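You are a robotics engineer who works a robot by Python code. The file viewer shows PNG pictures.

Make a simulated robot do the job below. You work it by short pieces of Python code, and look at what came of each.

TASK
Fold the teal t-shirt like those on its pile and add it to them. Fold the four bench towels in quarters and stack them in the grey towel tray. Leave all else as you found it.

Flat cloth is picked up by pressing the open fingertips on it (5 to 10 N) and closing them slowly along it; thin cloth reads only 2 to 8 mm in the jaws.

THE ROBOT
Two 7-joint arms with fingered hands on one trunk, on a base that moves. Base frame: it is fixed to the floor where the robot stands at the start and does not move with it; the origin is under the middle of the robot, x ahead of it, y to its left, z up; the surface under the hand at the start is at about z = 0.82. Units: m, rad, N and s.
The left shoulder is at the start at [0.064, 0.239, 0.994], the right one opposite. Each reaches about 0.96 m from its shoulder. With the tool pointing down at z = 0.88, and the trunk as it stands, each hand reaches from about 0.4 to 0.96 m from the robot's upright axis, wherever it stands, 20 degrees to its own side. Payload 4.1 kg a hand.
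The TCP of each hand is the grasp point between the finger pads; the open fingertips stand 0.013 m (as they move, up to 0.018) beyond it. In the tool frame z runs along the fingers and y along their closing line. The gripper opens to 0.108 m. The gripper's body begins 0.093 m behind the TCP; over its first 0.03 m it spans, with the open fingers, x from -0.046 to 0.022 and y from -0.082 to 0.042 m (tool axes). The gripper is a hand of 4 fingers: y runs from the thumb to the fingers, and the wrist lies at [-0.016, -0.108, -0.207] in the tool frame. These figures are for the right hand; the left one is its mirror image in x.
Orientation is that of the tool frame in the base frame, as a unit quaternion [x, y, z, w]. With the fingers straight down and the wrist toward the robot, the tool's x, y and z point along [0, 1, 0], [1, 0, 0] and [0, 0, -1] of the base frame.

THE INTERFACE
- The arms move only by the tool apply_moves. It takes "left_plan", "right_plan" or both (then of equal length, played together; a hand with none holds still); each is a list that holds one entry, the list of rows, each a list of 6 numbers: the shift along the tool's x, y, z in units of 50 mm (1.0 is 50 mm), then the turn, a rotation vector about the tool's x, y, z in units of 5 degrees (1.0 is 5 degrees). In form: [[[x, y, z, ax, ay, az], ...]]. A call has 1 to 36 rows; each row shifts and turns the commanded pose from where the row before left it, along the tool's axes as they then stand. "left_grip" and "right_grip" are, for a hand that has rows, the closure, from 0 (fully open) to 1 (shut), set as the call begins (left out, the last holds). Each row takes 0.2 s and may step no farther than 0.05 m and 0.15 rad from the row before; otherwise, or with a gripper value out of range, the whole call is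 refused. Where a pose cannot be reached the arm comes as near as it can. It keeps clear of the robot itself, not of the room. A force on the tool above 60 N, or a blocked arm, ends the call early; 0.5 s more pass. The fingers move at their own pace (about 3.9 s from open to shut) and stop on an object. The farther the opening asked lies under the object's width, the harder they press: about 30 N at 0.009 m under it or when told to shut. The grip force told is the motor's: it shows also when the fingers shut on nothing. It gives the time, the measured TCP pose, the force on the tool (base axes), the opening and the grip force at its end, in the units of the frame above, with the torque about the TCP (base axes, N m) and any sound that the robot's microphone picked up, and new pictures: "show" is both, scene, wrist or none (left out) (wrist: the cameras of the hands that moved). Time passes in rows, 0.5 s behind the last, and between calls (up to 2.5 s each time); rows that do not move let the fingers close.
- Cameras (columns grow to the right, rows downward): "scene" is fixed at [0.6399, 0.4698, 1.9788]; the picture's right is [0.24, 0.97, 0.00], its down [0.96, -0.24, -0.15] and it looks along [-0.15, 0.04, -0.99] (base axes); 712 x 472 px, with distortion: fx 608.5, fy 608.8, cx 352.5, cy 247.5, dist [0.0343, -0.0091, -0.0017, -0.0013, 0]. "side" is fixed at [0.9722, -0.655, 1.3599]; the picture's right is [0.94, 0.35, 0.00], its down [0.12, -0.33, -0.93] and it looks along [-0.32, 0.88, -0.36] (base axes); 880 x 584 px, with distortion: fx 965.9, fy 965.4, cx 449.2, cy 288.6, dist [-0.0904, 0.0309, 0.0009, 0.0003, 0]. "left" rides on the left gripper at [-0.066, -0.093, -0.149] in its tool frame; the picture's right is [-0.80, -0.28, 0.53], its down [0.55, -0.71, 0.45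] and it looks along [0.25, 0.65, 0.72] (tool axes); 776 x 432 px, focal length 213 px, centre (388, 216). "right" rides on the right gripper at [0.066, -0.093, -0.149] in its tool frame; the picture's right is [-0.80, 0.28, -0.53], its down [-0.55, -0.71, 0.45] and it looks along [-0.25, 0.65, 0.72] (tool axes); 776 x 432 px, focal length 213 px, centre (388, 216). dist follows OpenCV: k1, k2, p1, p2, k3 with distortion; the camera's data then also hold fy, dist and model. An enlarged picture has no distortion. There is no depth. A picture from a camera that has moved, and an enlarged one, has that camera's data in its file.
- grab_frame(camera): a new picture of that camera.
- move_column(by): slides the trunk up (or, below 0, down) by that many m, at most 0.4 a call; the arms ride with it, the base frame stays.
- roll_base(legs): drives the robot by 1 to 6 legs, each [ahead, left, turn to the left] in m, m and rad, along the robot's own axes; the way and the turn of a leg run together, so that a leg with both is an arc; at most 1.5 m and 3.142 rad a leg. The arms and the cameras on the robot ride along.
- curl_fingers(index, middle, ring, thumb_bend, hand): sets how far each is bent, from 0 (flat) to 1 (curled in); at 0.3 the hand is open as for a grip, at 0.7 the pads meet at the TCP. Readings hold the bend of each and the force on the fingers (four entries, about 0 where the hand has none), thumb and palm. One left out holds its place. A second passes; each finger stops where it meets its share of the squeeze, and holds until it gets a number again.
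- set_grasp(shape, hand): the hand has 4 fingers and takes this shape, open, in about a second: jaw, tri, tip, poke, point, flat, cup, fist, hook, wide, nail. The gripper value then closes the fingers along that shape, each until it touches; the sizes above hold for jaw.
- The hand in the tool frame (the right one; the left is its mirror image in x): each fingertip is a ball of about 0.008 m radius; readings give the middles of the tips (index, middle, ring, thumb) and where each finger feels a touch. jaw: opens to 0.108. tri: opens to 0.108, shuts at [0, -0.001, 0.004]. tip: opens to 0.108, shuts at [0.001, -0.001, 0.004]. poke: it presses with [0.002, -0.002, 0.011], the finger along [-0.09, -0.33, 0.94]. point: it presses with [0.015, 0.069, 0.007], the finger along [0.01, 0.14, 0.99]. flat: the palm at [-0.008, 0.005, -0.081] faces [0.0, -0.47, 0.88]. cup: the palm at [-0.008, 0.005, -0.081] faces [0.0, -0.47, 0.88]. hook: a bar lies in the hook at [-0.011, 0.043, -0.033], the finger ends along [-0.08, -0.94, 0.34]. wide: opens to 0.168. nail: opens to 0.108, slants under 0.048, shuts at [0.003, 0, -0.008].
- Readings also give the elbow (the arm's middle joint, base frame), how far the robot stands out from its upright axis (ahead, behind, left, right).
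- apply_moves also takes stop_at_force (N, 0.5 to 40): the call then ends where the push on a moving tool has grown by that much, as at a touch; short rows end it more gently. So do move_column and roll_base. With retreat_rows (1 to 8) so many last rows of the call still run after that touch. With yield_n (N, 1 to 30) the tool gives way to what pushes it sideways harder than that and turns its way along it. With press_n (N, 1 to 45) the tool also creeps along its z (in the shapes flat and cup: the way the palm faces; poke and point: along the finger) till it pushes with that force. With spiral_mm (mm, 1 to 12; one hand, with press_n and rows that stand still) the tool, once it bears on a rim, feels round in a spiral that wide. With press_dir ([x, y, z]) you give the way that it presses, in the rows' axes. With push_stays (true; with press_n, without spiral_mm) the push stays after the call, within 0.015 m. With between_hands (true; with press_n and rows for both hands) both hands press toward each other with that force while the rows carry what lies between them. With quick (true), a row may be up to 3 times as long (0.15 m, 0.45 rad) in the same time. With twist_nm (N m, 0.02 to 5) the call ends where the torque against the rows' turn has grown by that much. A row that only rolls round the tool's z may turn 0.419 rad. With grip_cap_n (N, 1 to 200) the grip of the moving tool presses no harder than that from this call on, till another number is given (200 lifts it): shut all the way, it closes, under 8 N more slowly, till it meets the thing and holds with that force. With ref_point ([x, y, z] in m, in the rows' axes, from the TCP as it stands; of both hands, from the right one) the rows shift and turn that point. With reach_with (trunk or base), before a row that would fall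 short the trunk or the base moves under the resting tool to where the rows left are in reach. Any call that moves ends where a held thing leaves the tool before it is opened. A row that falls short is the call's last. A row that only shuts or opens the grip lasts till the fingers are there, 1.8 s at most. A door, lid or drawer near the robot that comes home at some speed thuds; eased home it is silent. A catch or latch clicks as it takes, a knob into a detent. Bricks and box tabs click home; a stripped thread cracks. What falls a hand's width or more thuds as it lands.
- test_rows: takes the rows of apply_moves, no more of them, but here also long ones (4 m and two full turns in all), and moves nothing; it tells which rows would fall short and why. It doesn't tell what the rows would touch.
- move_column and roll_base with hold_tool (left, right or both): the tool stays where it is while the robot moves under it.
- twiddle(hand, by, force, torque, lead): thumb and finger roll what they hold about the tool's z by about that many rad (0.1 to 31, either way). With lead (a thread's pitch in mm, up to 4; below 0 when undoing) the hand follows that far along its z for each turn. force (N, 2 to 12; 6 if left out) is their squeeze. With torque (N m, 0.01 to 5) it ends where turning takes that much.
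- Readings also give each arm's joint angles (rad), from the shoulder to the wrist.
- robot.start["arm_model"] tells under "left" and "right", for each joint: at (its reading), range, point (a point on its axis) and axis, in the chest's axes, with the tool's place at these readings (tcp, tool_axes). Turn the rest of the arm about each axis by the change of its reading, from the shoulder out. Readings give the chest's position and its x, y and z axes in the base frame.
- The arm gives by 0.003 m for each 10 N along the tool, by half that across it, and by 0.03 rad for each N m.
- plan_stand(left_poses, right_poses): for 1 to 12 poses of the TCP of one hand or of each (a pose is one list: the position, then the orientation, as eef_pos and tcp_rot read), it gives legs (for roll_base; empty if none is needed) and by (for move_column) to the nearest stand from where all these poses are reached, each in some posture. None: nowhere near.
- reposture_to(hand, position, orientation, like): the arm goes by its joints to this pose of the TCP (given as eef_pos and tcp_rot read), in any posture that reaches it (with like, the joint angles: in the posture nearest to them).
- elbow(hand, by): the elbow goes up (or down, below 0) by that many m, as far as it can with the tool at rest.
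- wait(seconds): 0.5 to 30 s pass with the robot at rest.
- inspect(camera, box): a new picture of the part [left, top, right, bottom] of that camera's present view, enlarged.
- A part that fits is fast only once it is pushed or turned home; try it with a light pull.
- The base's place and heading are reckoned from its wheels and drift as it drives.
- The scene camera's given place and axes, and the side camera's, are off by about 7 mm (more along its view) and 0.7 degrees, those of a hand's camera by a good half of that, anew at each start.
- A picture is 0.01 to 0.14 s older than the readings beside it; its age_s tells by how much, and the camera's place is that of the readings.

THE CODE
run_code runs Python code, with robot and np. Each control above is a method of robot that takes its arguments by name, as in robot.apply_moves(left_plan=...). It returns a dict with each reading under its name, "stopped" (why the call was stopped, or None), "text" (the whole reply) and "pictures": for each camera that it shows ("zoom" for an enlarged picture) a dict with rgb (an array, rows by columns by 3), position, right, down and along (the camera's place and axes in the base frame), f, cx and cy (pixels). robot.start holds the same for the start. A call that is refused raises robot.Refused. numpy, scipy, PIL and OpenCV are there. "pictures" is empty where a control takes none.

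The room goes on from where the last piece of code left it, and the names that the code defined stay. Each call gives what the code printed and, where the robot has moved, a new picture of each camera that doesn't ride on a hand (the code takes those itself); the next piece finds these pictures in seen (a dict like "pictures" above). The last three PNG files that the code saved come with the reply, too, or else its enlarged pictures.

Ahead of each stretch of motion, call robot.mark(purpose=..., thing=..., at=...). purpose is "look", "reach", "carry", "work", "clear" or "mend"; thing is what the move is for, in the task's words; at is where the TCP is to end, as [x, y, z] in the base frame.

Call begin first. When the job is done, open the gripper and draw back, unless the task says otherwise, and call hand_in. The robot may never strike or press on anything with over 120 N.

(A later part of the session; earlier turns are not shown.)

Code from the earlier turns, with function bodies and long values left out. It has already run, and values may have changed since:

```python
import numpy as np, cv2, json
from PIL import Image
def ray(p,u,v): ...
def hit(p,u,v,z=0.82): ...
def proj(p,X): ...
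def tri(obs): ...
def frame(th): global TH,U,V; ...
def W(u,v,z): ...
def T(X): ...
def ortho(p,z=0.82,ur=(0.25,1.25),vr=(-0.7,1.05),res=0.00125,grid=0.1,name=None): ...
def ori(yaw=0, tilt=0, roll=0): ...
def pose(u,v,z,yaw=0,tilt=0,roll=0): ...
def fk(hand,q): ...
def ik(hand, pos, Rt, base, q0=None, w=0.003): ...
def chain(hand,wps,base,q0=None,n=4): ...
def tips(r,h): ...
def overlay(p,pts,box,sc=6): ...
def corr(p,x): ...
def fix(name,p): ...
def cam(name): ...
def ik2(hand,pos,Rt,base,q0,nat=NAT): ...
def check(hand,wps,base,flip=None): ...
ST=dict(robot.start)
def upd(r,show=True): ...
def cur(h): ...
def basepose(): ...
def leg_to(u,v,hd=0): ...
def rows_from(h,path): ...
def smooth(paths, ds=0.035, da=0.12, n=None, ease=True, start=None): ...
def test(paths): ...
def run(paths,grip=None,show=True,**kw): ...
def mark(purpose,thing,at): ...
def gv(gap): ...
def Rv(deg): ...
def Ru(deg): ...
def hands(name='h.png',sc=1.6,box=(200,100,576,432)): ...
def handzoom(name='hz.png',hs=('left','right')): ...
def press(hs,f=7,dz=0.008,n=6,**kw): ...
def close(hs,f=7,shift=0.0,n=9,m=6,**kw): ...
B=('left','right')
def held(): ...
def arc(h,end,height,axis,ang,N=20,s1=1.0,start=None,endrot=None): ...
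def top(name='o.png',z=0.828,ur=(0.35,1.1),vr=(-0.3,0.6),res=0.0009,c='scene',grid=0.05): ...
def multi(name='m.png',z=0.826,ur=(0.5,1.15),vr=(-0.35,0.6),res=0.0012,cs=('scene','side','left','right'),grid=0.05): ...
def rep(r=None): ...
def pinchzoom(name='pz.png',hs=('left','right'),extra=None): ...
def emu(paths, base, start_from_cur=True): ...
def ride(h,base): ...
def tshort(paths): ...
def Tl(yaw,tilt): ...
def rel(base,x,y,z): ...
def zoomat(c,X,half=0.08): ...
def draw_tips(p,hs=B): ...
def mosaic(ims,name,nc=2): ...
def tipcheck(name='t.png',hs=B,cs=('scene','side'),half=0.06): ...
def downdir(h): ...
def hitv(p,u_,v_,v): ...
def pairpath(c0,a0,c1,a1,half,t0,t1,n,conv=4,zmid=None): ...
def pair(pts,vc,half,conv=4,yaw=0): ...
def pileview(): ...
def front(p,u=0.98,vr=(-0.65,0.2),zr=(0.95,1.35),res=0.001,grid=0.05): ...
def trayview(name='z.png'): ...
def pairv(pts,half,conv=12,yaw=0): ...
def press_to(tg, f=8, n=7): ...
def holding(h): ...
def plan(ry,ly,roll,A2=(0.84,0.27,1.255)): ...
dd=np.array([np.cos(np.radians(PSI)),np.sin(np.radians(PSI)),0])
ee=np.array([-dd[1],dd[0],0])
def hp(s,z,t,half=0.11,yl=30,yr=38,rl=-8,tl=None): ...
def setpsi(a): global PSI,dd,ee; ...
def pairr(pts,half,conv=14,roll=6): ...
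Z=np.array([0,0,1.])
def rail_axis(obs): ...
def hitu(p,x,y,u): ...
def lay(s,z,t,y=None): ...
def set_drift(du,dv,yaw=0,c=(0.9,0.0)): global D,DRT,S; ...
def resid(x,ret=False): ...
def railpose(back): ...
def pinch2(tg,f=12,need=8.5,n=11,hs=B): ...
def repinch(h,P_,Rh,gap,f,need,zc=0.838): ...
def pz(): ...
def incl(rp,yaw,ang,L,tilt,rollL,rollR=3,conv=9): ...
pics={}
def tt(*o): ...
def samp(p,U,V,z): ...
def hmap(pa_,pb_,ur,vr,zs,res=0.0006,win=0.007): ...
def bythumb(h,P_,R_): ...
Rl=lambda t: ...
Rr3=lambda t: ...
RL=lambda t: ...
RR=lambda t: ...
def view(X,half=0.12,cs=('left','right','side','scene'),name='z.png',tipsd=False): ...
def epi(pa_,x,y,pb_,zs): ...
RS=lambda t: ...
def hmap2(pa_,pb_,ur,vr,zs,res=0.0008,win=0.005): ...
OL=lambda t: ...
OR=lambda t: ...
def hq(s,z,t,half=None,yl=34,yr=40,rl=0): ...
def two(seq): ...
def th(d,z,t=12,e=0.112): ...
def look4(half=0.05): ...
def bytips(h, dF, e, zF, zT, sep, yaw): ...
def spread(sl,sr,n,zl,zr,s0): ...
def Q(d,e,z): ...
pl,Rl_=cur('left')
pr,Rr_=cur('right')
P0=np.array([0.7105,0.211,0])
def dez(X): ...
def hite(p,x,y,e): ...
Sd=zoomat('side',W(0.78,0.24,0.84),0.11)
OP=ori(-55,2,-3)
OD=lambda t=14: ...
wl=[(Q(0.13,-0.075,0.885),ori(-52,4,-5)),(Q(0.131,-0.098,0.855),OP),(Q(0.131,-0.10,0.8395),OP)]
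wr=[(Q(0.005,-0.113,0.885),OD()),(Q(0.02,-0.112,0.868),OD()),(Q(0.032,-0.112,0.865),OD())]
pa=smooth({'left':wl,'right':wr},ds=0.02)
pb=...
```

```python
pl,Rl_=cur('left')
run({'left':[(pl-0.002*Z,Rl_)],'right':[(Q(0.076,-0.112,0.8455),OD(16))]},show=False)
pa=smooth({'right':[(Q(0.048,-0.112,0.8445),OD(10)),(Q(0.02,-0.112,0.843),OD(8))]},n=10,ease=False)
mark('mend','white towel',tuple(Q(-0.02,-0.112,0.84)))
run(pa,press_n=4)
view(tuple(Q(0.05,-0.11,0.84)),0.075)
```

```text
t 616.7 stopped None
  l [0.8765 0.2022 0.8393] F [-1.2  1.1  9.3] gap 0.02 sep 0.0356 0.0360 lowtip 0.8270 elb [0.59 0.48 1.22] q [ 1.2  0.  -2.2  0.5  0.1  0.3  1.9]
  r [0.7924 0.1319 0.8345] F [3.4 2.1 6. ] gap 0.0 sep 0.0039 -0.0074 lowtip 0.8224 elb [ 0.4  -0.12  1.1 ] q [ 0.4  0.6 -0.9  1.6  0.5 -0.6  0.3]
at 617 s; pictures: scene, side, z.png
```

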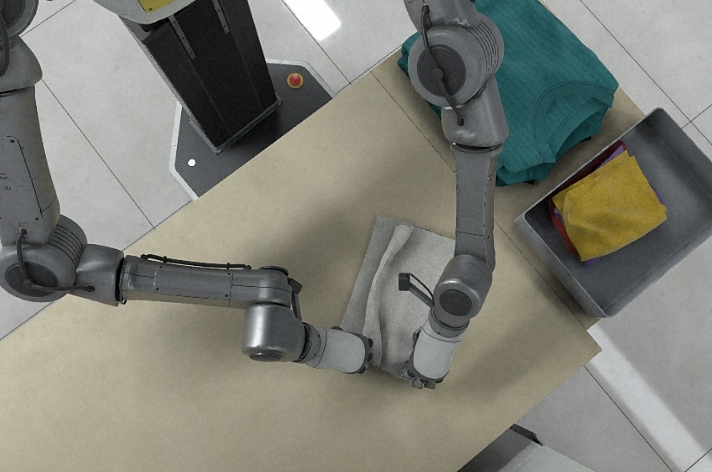

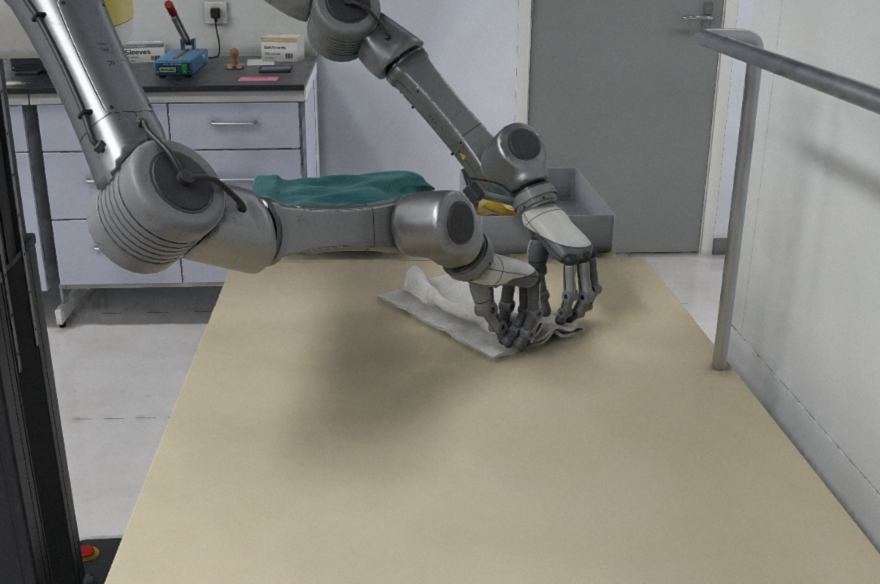

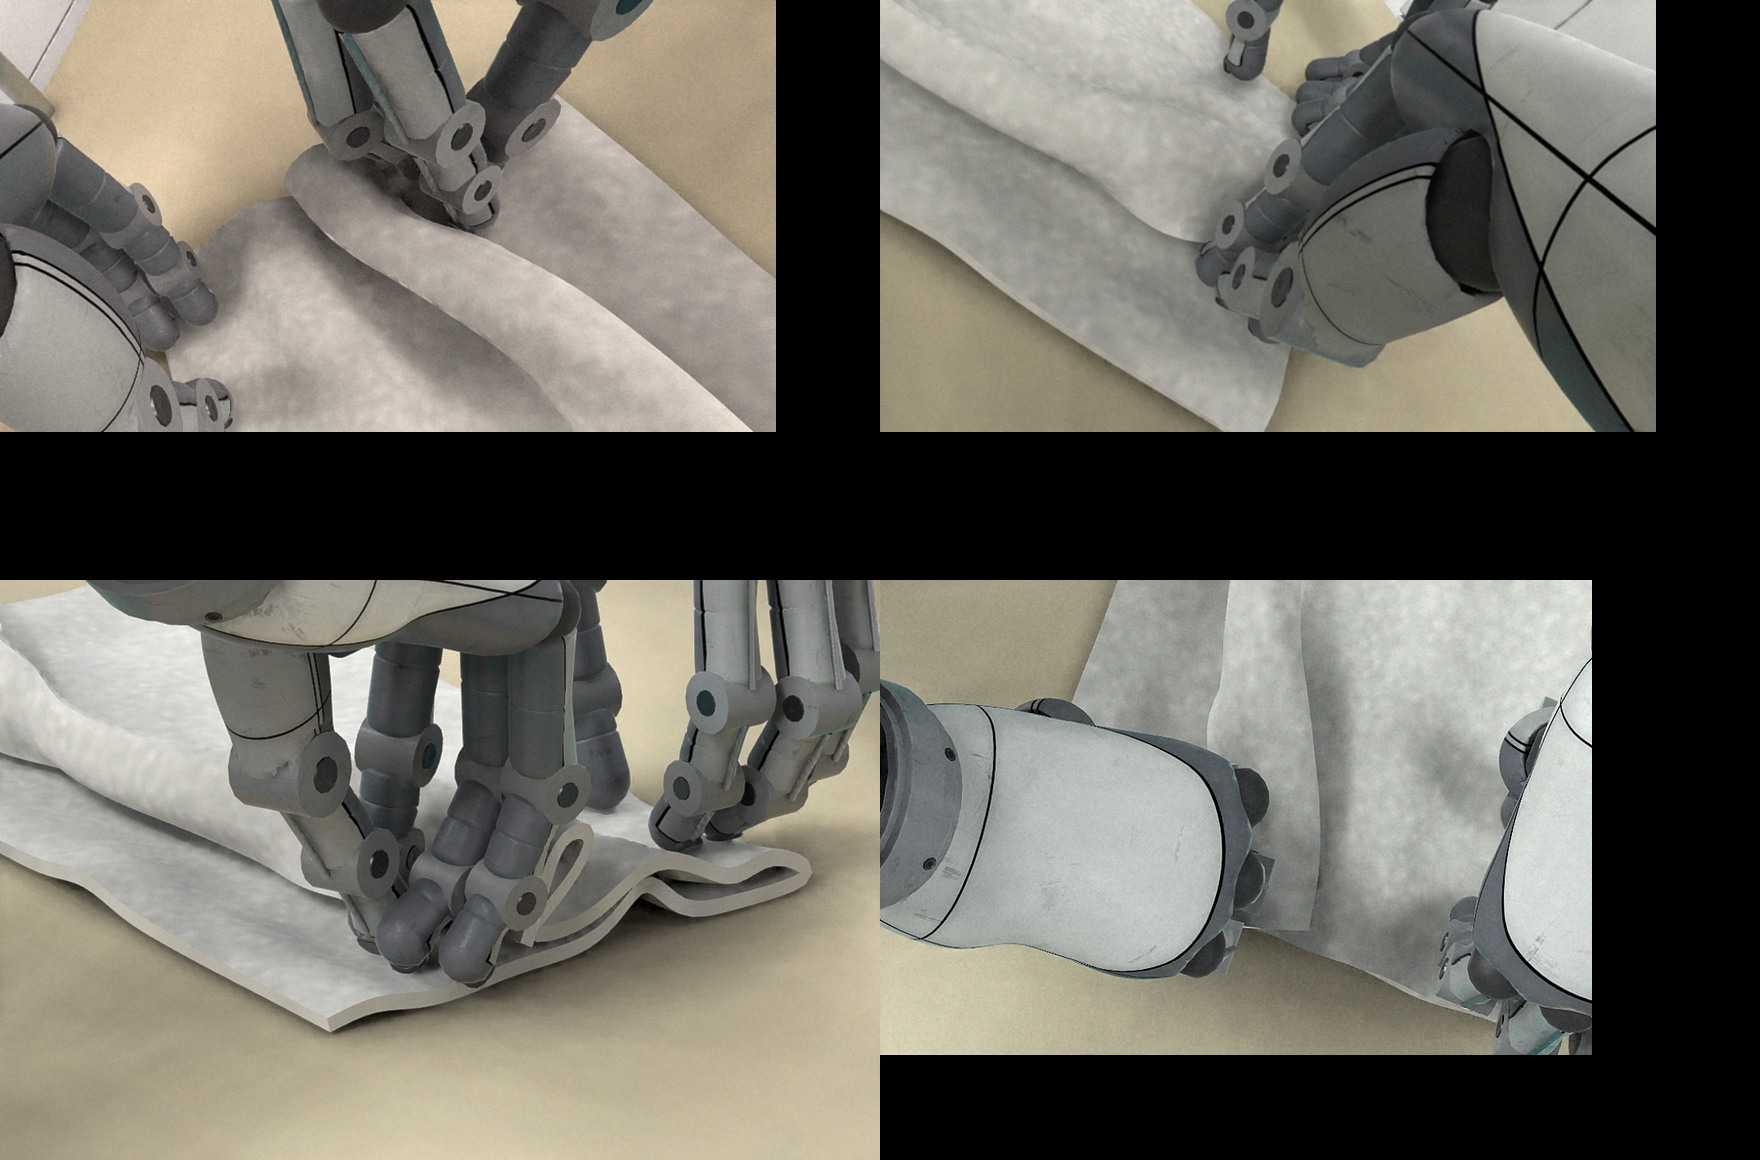

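```python
view(tuple(Q(0.04,0.02,0.84)),0.10)
ps=multi(z=0.83,ur=(0.58,0.96),vr=(0.05,0.45),res=0.0006,cs=('left','right','scene','side'),grid=0.05)
```

```text
at 617 s; pictures: z.png, m.png
```

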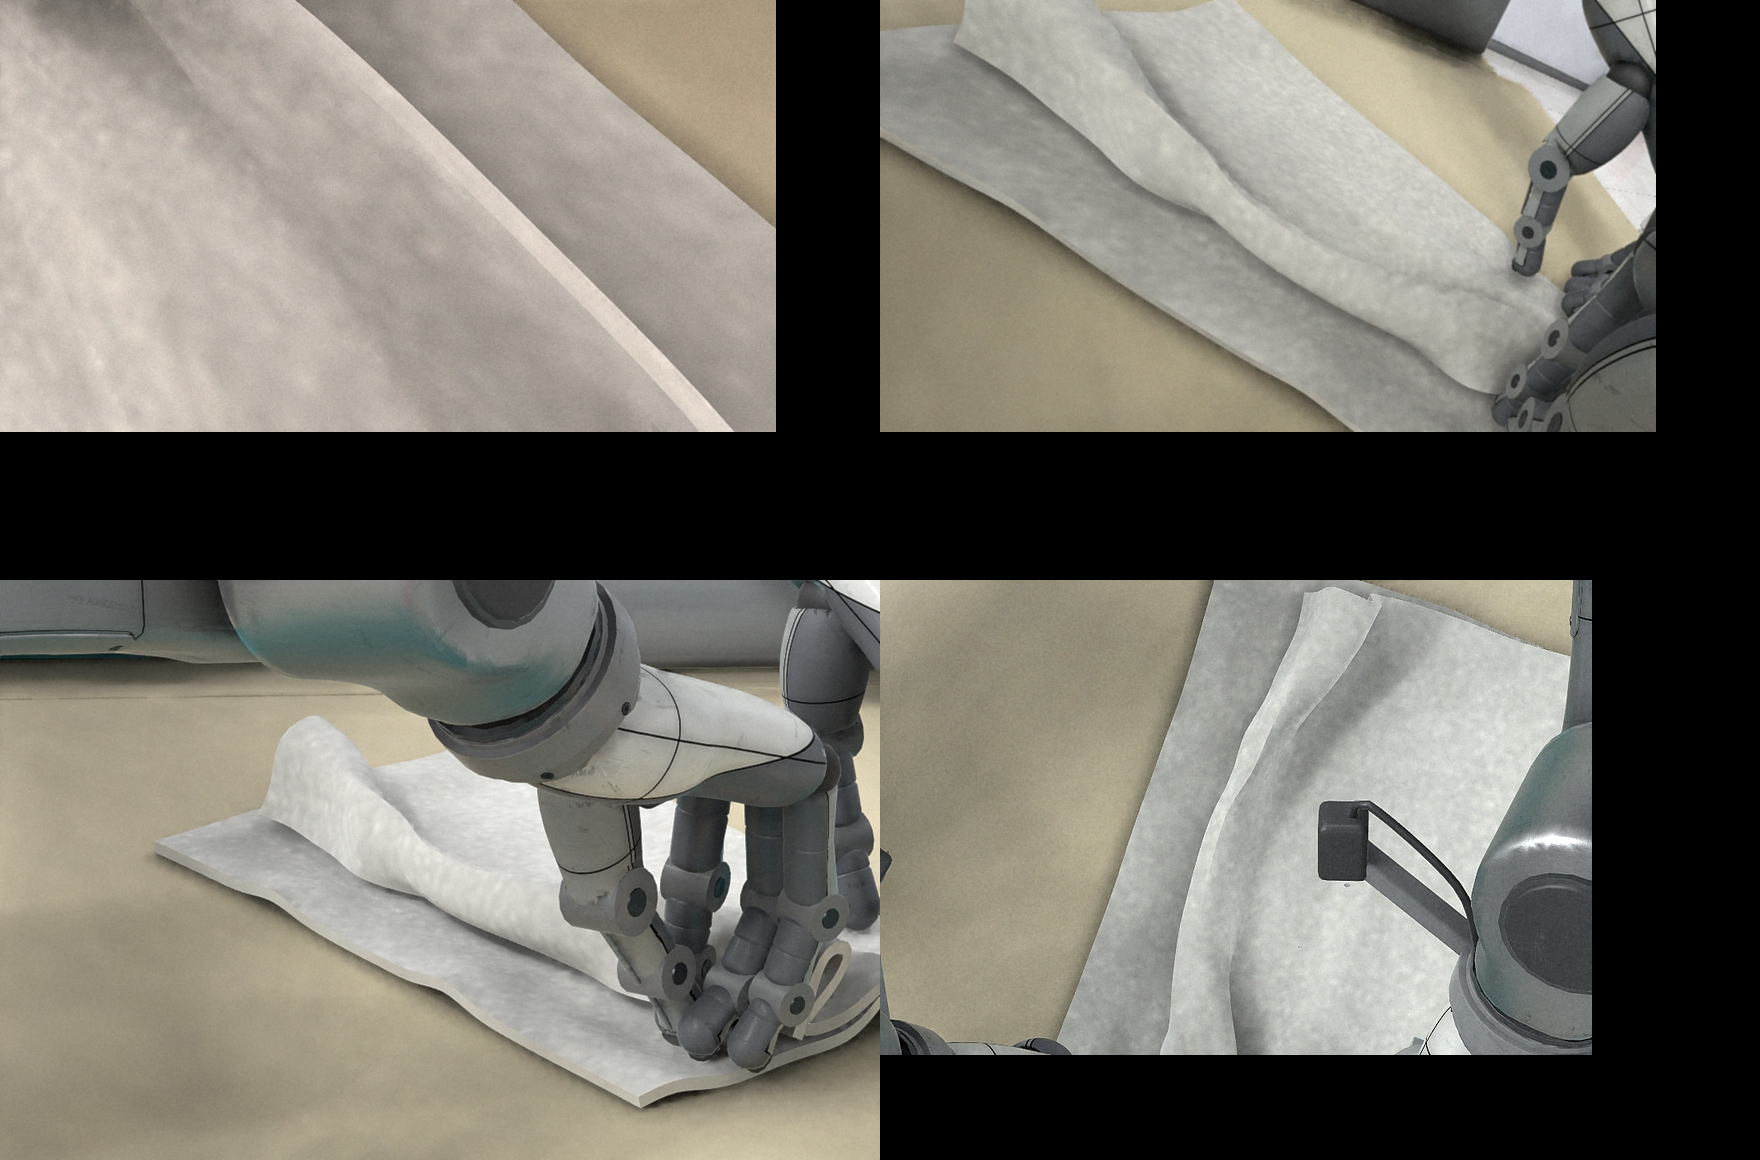

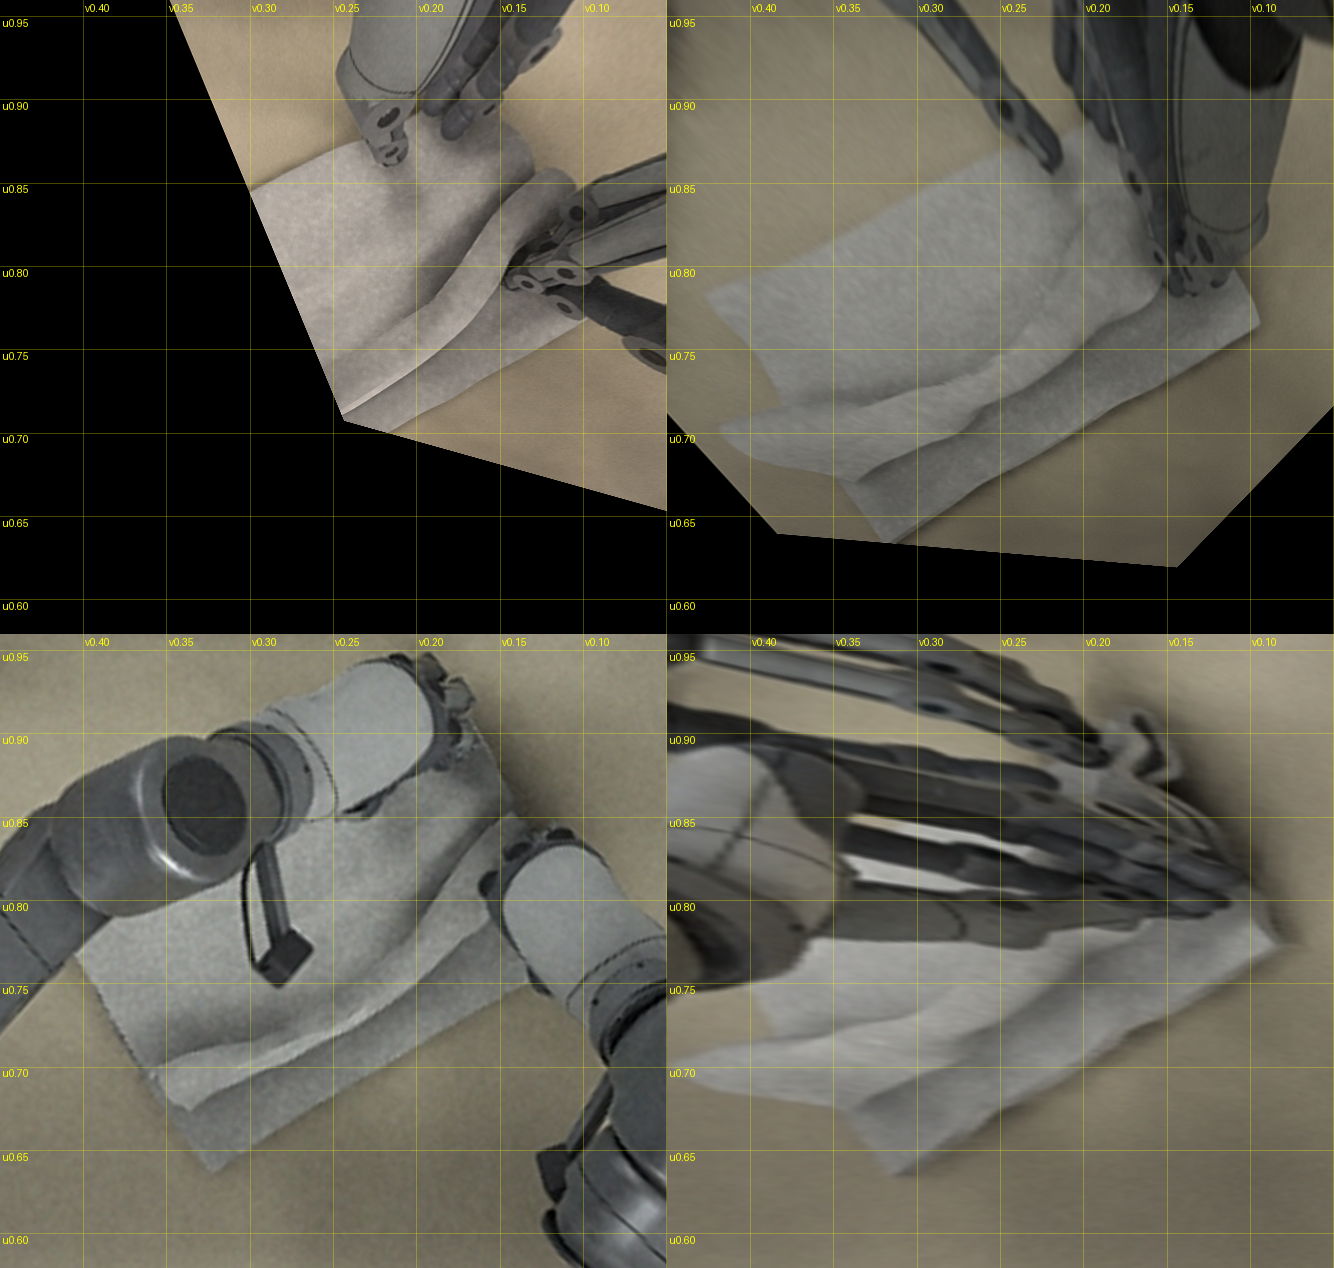

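```python
import inspect as _i
setpsi(34.6); P0=np.array([0.7105,0.211,0])
view((0.76,0.26,0.835),0.2)
hands()
for h in B: print(h,cur(h)[0],[dez(x) for x in tips(ST,h)])
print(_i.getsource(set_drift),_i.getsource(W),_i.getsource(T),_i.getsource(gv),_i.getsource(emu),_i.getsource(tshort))
```

```text
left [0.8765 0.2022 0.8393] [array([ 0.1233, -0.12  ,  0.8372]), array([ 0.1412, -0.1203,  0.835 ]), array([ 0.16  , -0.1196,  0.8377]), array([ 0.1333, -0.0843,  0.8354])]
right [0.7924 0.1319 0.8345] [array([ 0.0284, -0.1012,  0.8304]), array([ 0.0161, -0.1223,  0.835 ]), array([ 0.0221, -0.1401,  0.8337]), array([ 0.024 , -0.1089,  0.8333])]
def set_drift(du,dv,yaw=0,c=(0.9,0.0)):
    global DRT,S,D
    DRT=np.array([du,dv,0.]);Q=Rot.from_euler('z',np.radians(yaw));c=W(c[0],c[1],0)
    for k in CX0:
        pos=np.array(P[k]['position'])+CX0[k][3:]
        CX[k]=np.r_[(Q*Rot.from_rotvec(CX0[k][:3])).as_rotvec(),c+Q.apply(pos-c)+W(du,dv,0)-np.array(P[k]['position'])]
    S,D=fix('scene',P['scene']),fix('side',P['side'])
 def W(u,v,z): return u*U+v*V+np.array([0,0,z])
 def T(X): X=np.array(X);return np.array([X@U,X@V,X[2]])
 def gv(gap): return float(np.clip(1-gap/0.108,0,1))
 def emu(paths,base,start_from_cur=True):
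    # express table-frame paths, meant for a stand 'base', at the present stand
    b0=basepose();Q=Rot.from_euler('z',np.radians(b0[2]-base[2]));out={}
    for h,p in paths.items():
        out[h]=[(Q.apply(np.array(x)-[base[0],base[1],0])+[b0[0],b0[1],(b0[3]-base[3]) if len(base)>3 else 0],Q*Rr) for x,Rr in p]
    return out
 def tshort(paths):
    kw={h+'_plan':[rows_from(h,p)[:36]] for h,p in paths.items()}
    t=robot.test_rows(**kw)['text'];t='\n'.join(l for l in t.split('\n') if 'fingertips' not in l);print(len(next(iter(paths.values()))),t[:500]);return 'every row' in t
at 617 s; pictures: z.png, h.png
```

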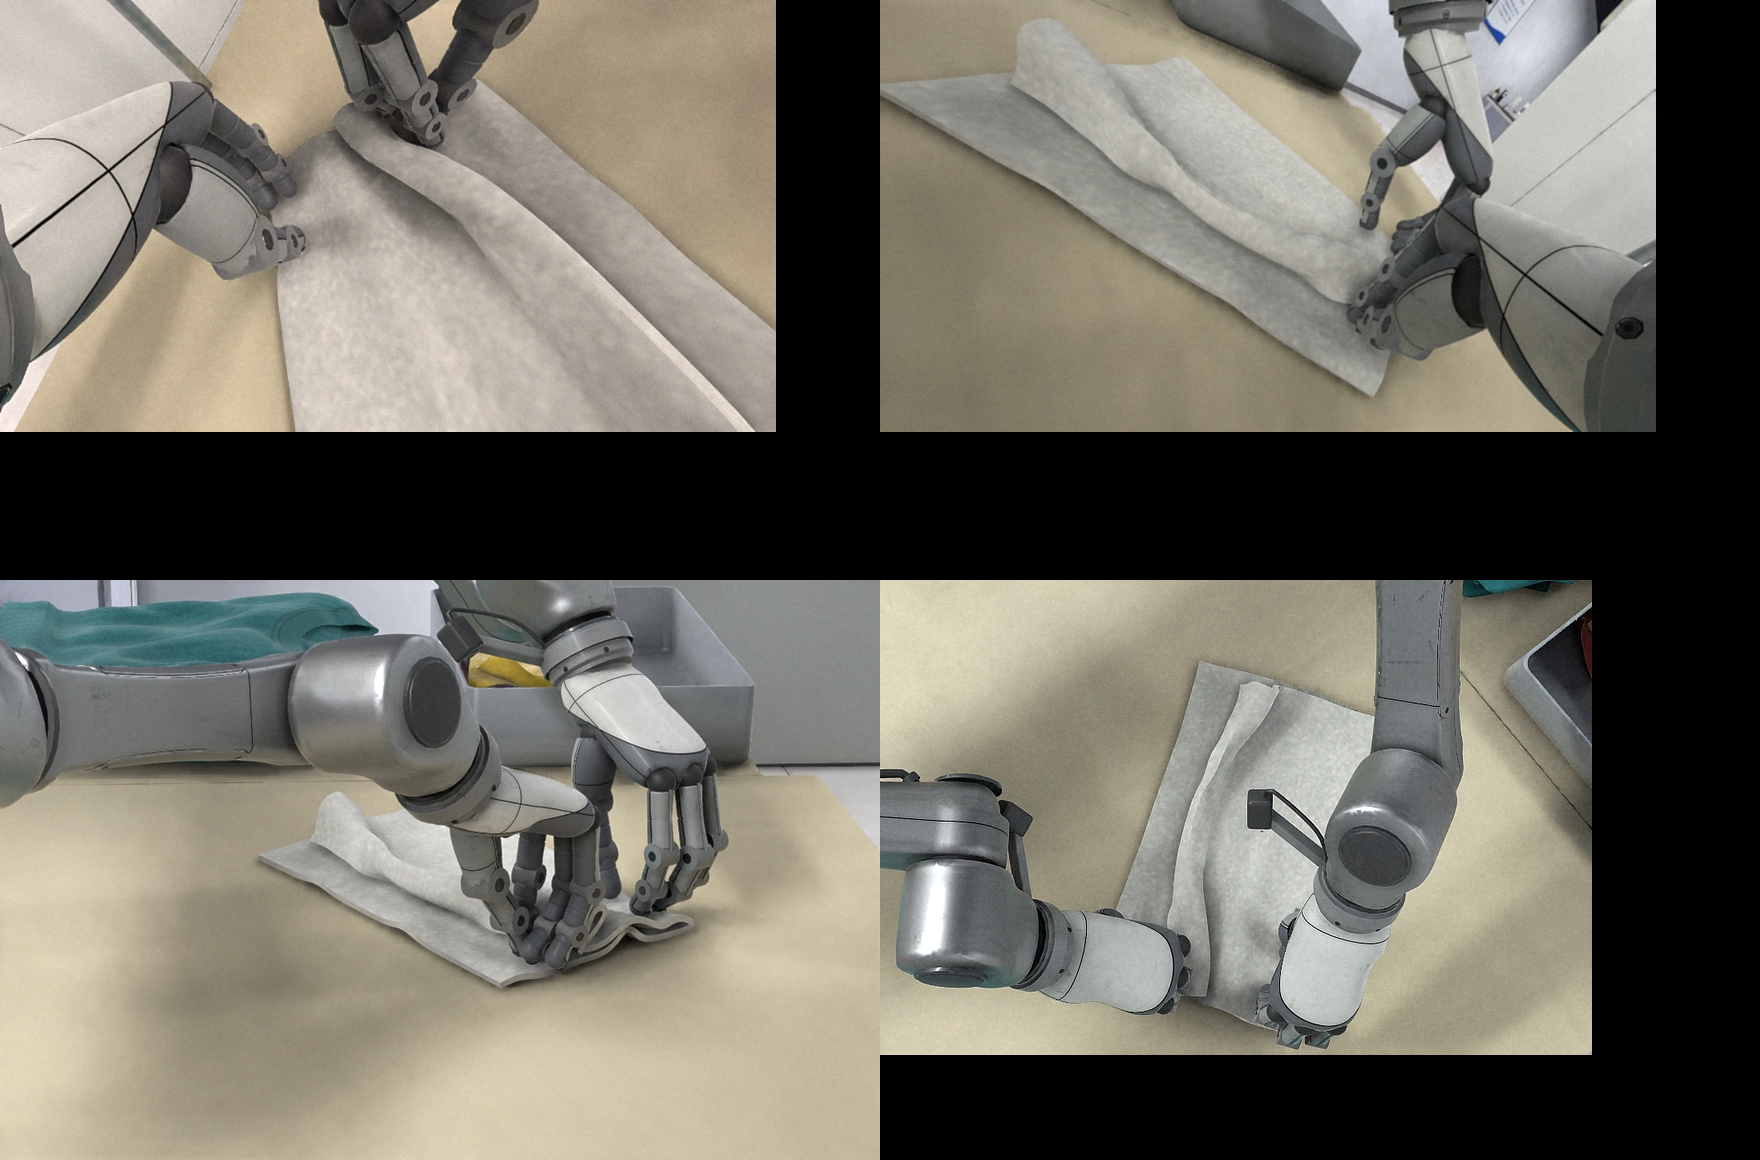

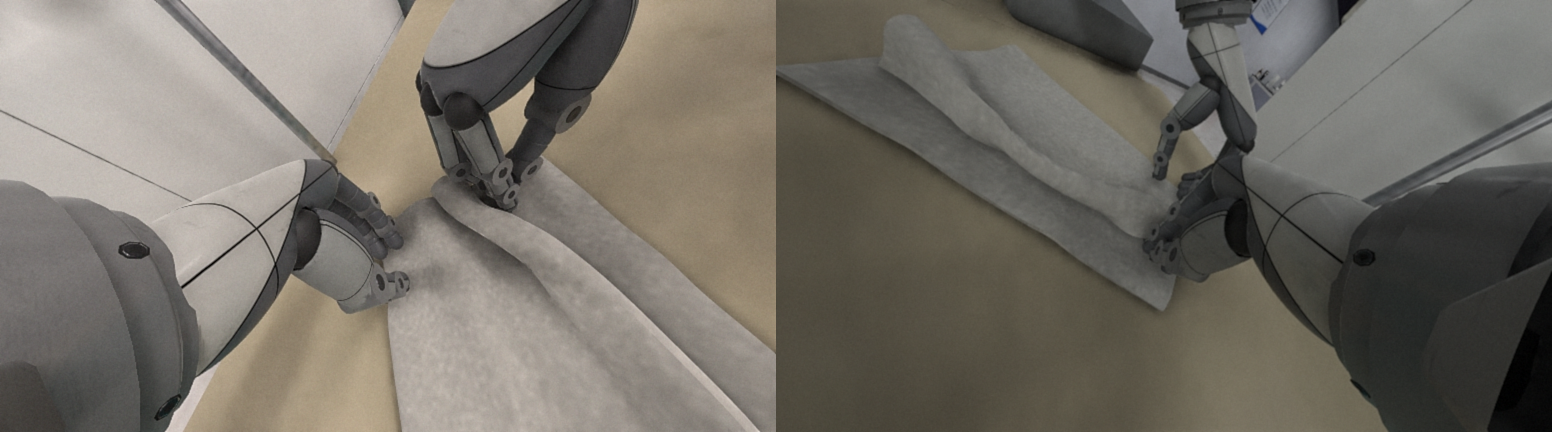

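```python
view((0.70,0.33,0.84),0.07,cs=('left','right','side','scene'))
print({c:pics[c]['rgb'].shape for c in ('left','right','side','scene')})
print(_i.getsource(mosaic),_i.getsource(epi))
```

```text
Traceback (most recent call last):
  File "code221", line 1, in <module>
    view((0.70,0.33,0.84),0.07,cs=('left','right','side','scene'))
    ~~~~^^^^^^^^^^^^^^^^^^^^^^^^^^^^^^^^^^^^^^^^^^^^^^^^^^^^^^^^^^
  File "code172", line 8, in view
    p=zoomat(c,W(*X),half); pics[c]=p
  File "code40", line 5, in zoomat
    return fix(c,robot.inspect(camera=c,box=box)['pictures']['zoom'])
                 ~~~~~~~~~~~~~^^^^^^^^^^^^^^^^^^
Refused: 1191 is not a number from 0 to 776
at 617 s; pictures: none, as the robot has not moved
```

```python
view((0.70,0.33,0.84),0.07,cs=('right','side','scene'))
print({c:pics[c]['rgb'].shape for c in ('right','side','scene')})
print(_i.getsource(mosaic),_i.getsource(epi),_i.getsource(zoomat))
```

```text
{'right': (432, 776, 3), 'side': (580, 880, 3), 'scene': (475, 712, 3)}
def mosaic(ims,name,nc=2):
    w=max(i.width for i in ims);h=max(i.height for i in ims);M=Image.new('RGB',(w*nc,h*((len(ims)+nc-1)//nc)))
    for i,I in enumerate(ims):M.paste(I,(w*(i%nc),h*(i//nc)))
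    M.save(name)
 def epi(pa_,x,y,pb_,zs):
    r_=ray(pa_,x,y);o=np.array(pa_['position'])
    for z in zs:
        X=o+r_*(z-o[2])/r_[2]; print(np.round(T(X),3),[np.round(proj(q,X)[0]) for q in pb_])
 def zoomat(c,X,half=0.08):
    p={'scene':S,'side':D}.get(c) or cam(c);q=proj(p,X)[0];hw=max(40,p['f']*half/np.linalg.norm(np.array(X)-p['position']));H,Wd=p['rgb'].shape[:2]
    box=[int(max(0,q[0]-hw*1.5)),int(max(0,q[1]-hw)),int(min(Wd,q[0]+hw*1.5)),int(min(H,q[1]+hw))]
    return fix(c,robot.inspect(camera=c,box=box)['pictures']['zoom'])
at 617 s; pictures: z.png
```

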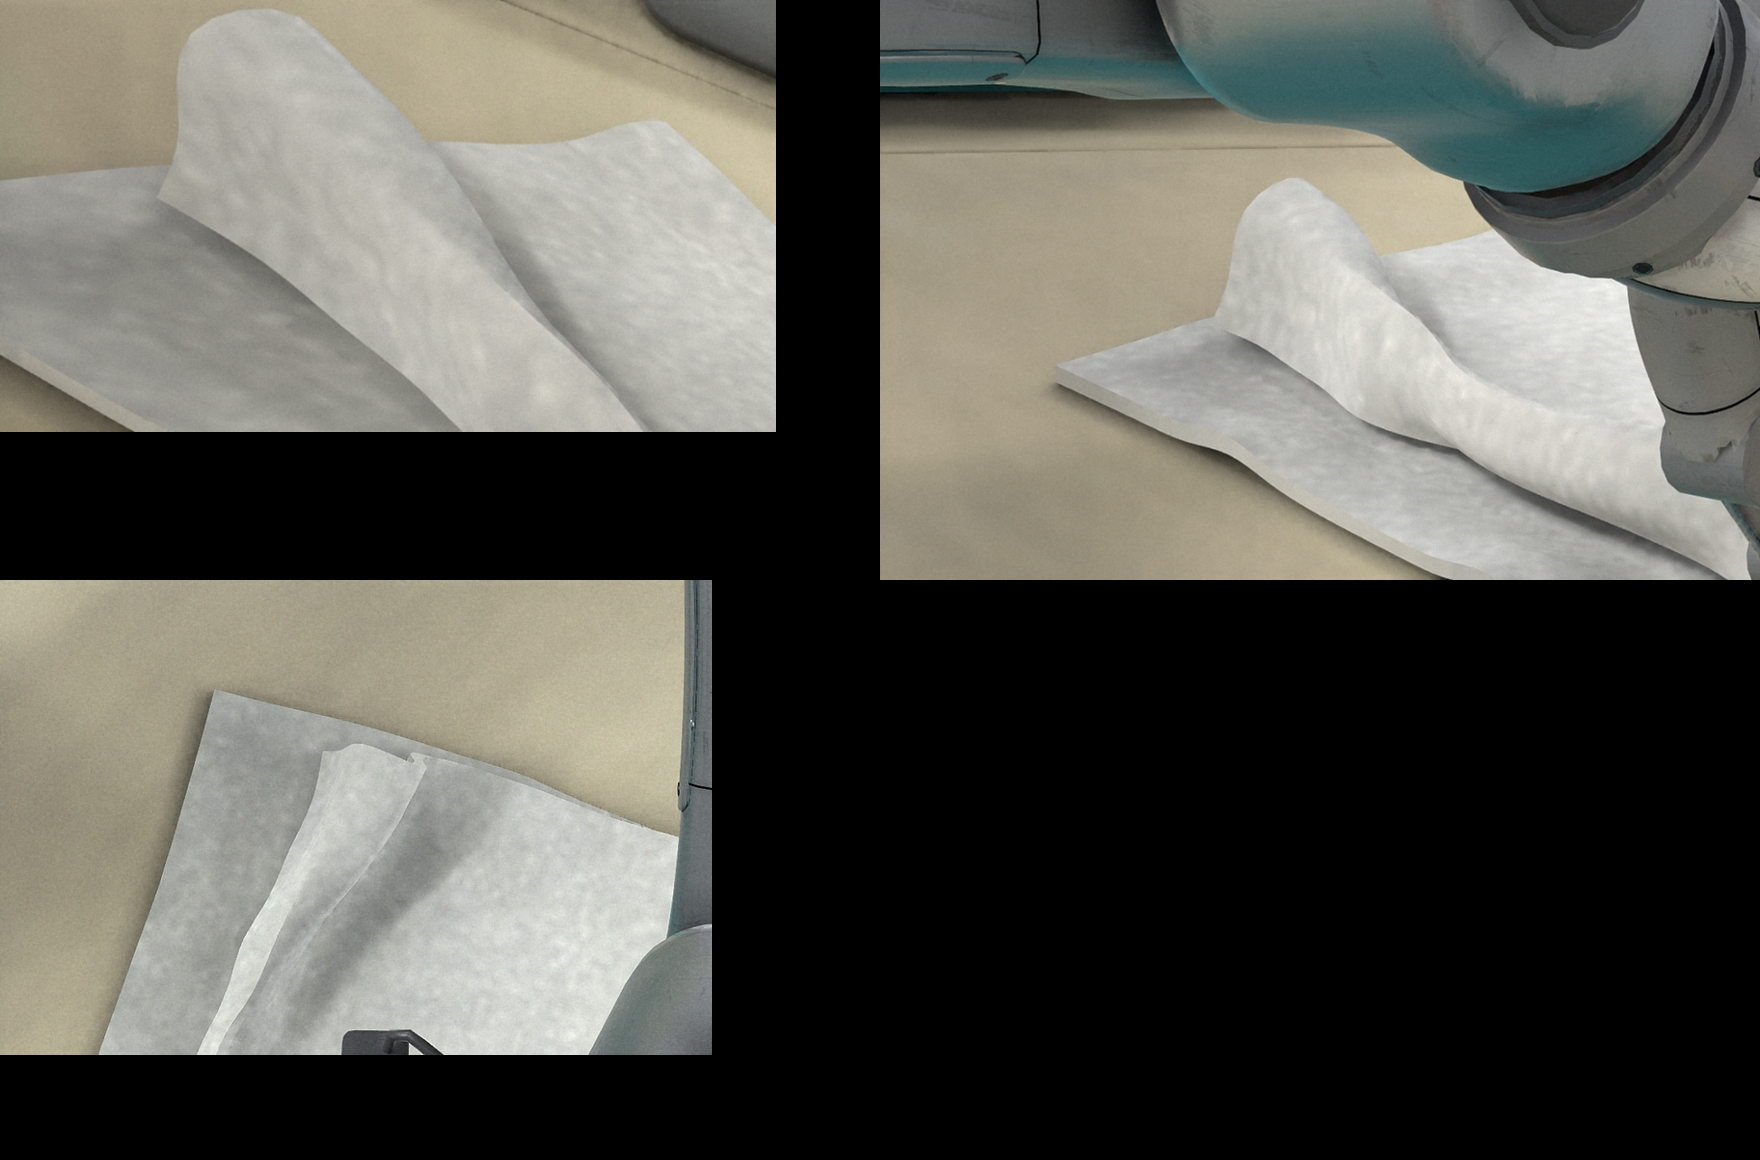

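```python
r_,s_,c_=pics['right'],pics['side'],pics['scene']
def td(*o):
    X,res=tri(list(o)); print(dez(X),res)
td((r_,158,198),(s_,1215-880,317),(c_,323,752-580))
td((r_,158,198),(s_,1215-880,317))
td((s_,1056-880,366),(c_,215,690-580))
td((r_,260,10),(s_,1295-880,178),(c_,385,755-580))
for x,y in [(1215,317),(1260,347),(1310,382),(1360,417),(1410,437),(1460,450),(1520,483),(1600,518),(1700,560)]:
    o=np.array(s_['position']);rr=ray(s_,x-880,y)
    print([ (dez(o+rr*(z-o[2])/rr[2]).tolist(), np.round(proj(c_,o+rr*(z-o[2])/rr[2])[0]+[0,580]).tolist()) for z in (0.827,0.835)])
view((0.80,0.16,0.84),0.06,cs=('left','right','side','scene'))
```

```text
[0.0409 0.1243 0.8316] [0.0029 0.0016 0.0016]
[0.0349 0.1178 0.8361] [0.0019 0.0019]
[0.0031 0.1355 0.8256] [0.0005 0.0005]
[0.0607 0.1209 0.8645] [0.0031 0.0031 0.0001]
[([0.0511, 0.1353, 0.827], [358.0, 727.0]), ([0.038, 0.1187, 0.835], [307.0, 760.0])]
[([0.0469, 0.1123, 0.827], [327.0, 791.0]), ([0.0339, 0.0961, 0.835], [277.0, 824.0])]
[([0.0416, 0.0867, 0.827], [291.0, 862.0]), ([0.0287, 0.0709, 0.835], [241.0, 895.0])]
[([0.0365, 0.0618, 0.827], [256.0, 932.0]), ([0.0236, 0.0464, 0.835], [205.0, 965.0])]
[([0.0375, 0.0447, 0.827], [245.0, 984.0]), ([0.0247, 0.0296, 0.835], [195.0, 1016.0])]
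[([0.0414, 0.0312, 0.827], [246.0, 1028.0]), ([0.0284, 0.0163, 0.835], [195.0, 1060.0])]
[([0.039, 0.0072, 0.827], [219.0, 1098.0]), ([0.0261, -0.0074, 0.835], [169.0, 1130.0])]
[([0.0394, -0.0199, 0.827], [198.0, 1181.0]), ([0.0265, -0.0341, 0.835], [148.0, 1212.0])]
[([0.0406, -0.052, 0.827], [176.0, 1281.0]), ([0.0277, -0.0657, 0.835], [125.0, 1311.0])]
at 617 s; pictures: z.png
```

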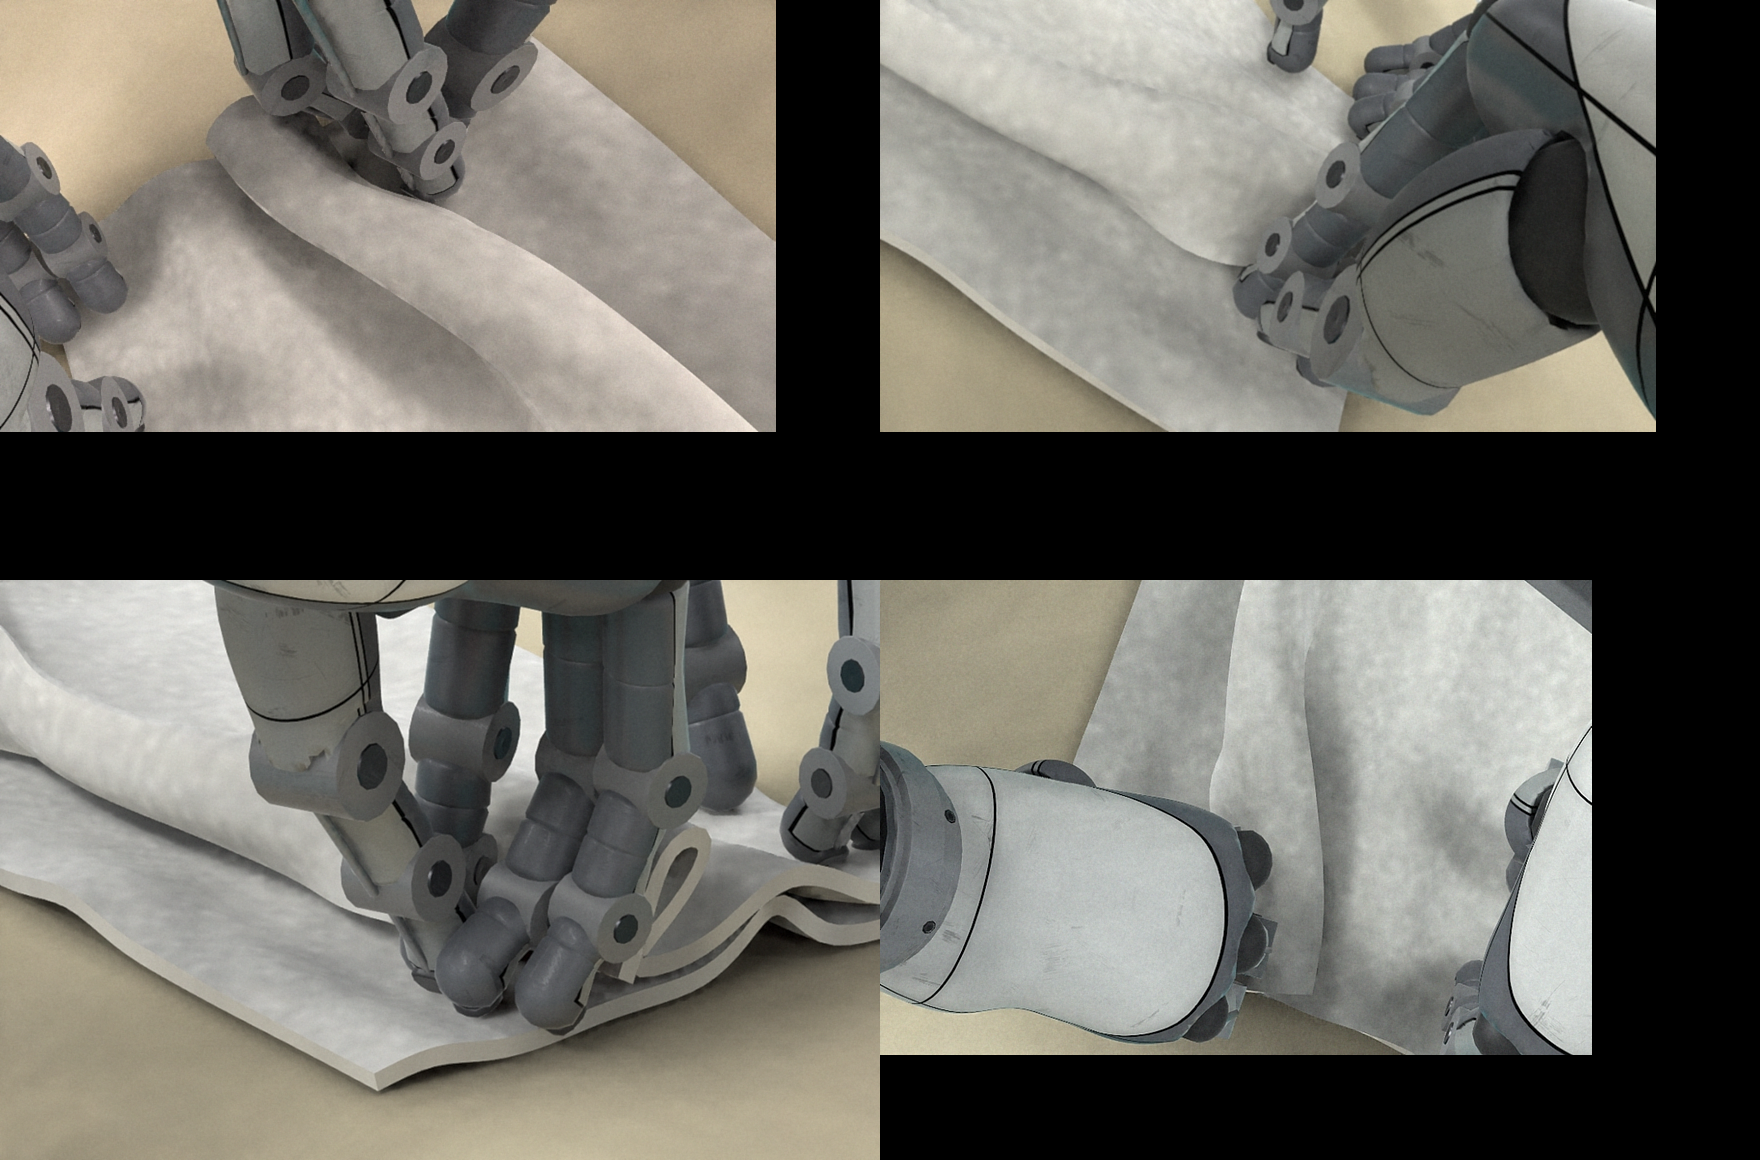

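```python
def thumbat(h,gap):
    sg=1 if h=='right' else -1
    return np.array([sg*(0.001-0.008*gap/0.108),-(0.008+gap/2),0.003])
def bth(h,P_,R_,gap): return (np.array(P_,float)-T(R_.apply(thumbat(h,gap))),R_)
RL=ori(22,35,0);RR=ori(40,3,0)
cl,cr=cur('left'),cur('right')
wp={'left':[(cl[0]+[0,0.005,0.04],cl[1]),(Q(0.11,0.0,0.915),ori(-30,12,0)),(Q(0.04,0.065,0.91),ori(5,28,0)),bth('left',Q(-0.005,0.06,0.86),RL,0.06)],
    'right':[(Q(0.012,-0.11,0.862),ori(36,6,0)),(Q(0.02,-0.10,0.885),RR),(Q(0.045,-0.075,0.885),RR),(Q(0.05,-0.065,0.88),RR)]}
pa=smooth(wp)
tshort(pa)
print(ST['left_elbow'] if 'left_elbow' in ST else [k for k in ST if 'elbow' in k])
```

```text
16 every row is in reach
[0.343, 0.677, 1.219]
at 617 s; pictures: scene, side
```

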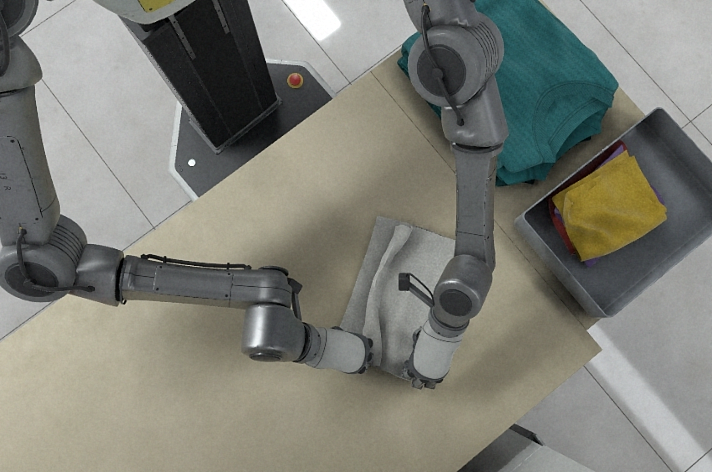

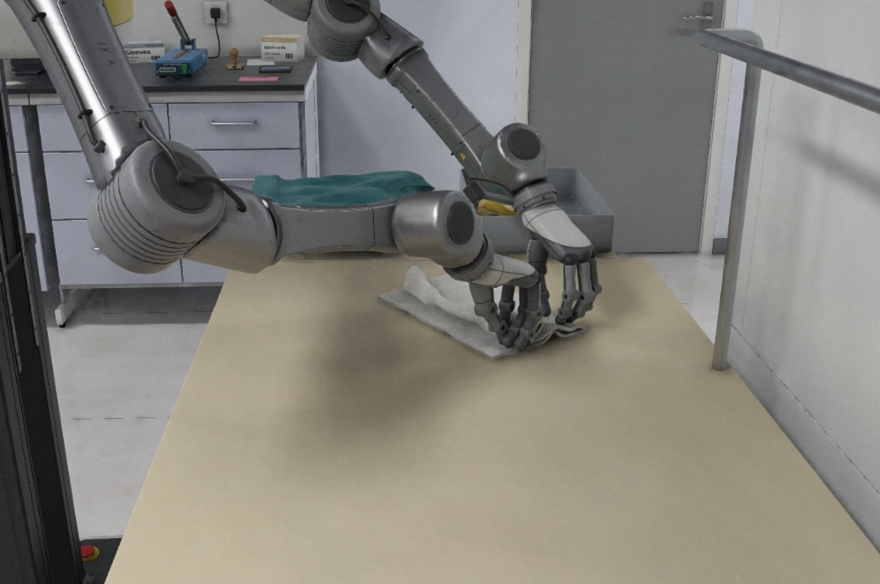

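```python
mark('mend','white towel',Q(0.05,-0.065,0.88))
r=run(pa,grip={'left':gv(0.06),'right':gv(0.045)})
for h in B: print(h,[dez(x).tolist() for x in tips(ST,h)],ST[h+'_elbow'])
view(Q(0.05,-0.02,0.84),0.13)
```

```text
t 620.4 stopped None
  l [0.6997 0.2681 0.8823] F [-0.4 -2.   1.8] gap 0.0593 sep 0.0746 0.0758 lowtip 0.8501 elb [0.54 0.51 1.14] q [ 0.9  0.1 -2.   1.4 -0.  -2.   2.4]
  r [0.7889 0.186  0.8774] F [ 2.3 -0.7  1.8] gap 0.0442 sep 0.0602 0.0596 lowtip 0.8651 elb [ 0.44 -0.11  1.12] q [ 0.5  0.6 -0.9  1.7  0.6 -0.8  0.3]
left [[0.053, 0.0374, 0.9002], [0.0587, 0.055, 0.9001], [0.0603, 0.0732, 0.9035], [-0.0042, 0.0631, 0.8581]] [0.281, 0.684, 1.138]
right [[0.0795, -0.0533, 0.8752], [0.0808, -0.072, 0.8747], [0.0824, -0.0903, 0.8797], [0.0208, -0.0709, 0.8731]] [0.448, 0.077, 1.121]
at 620 s; pictures: scene, side, z.png
```

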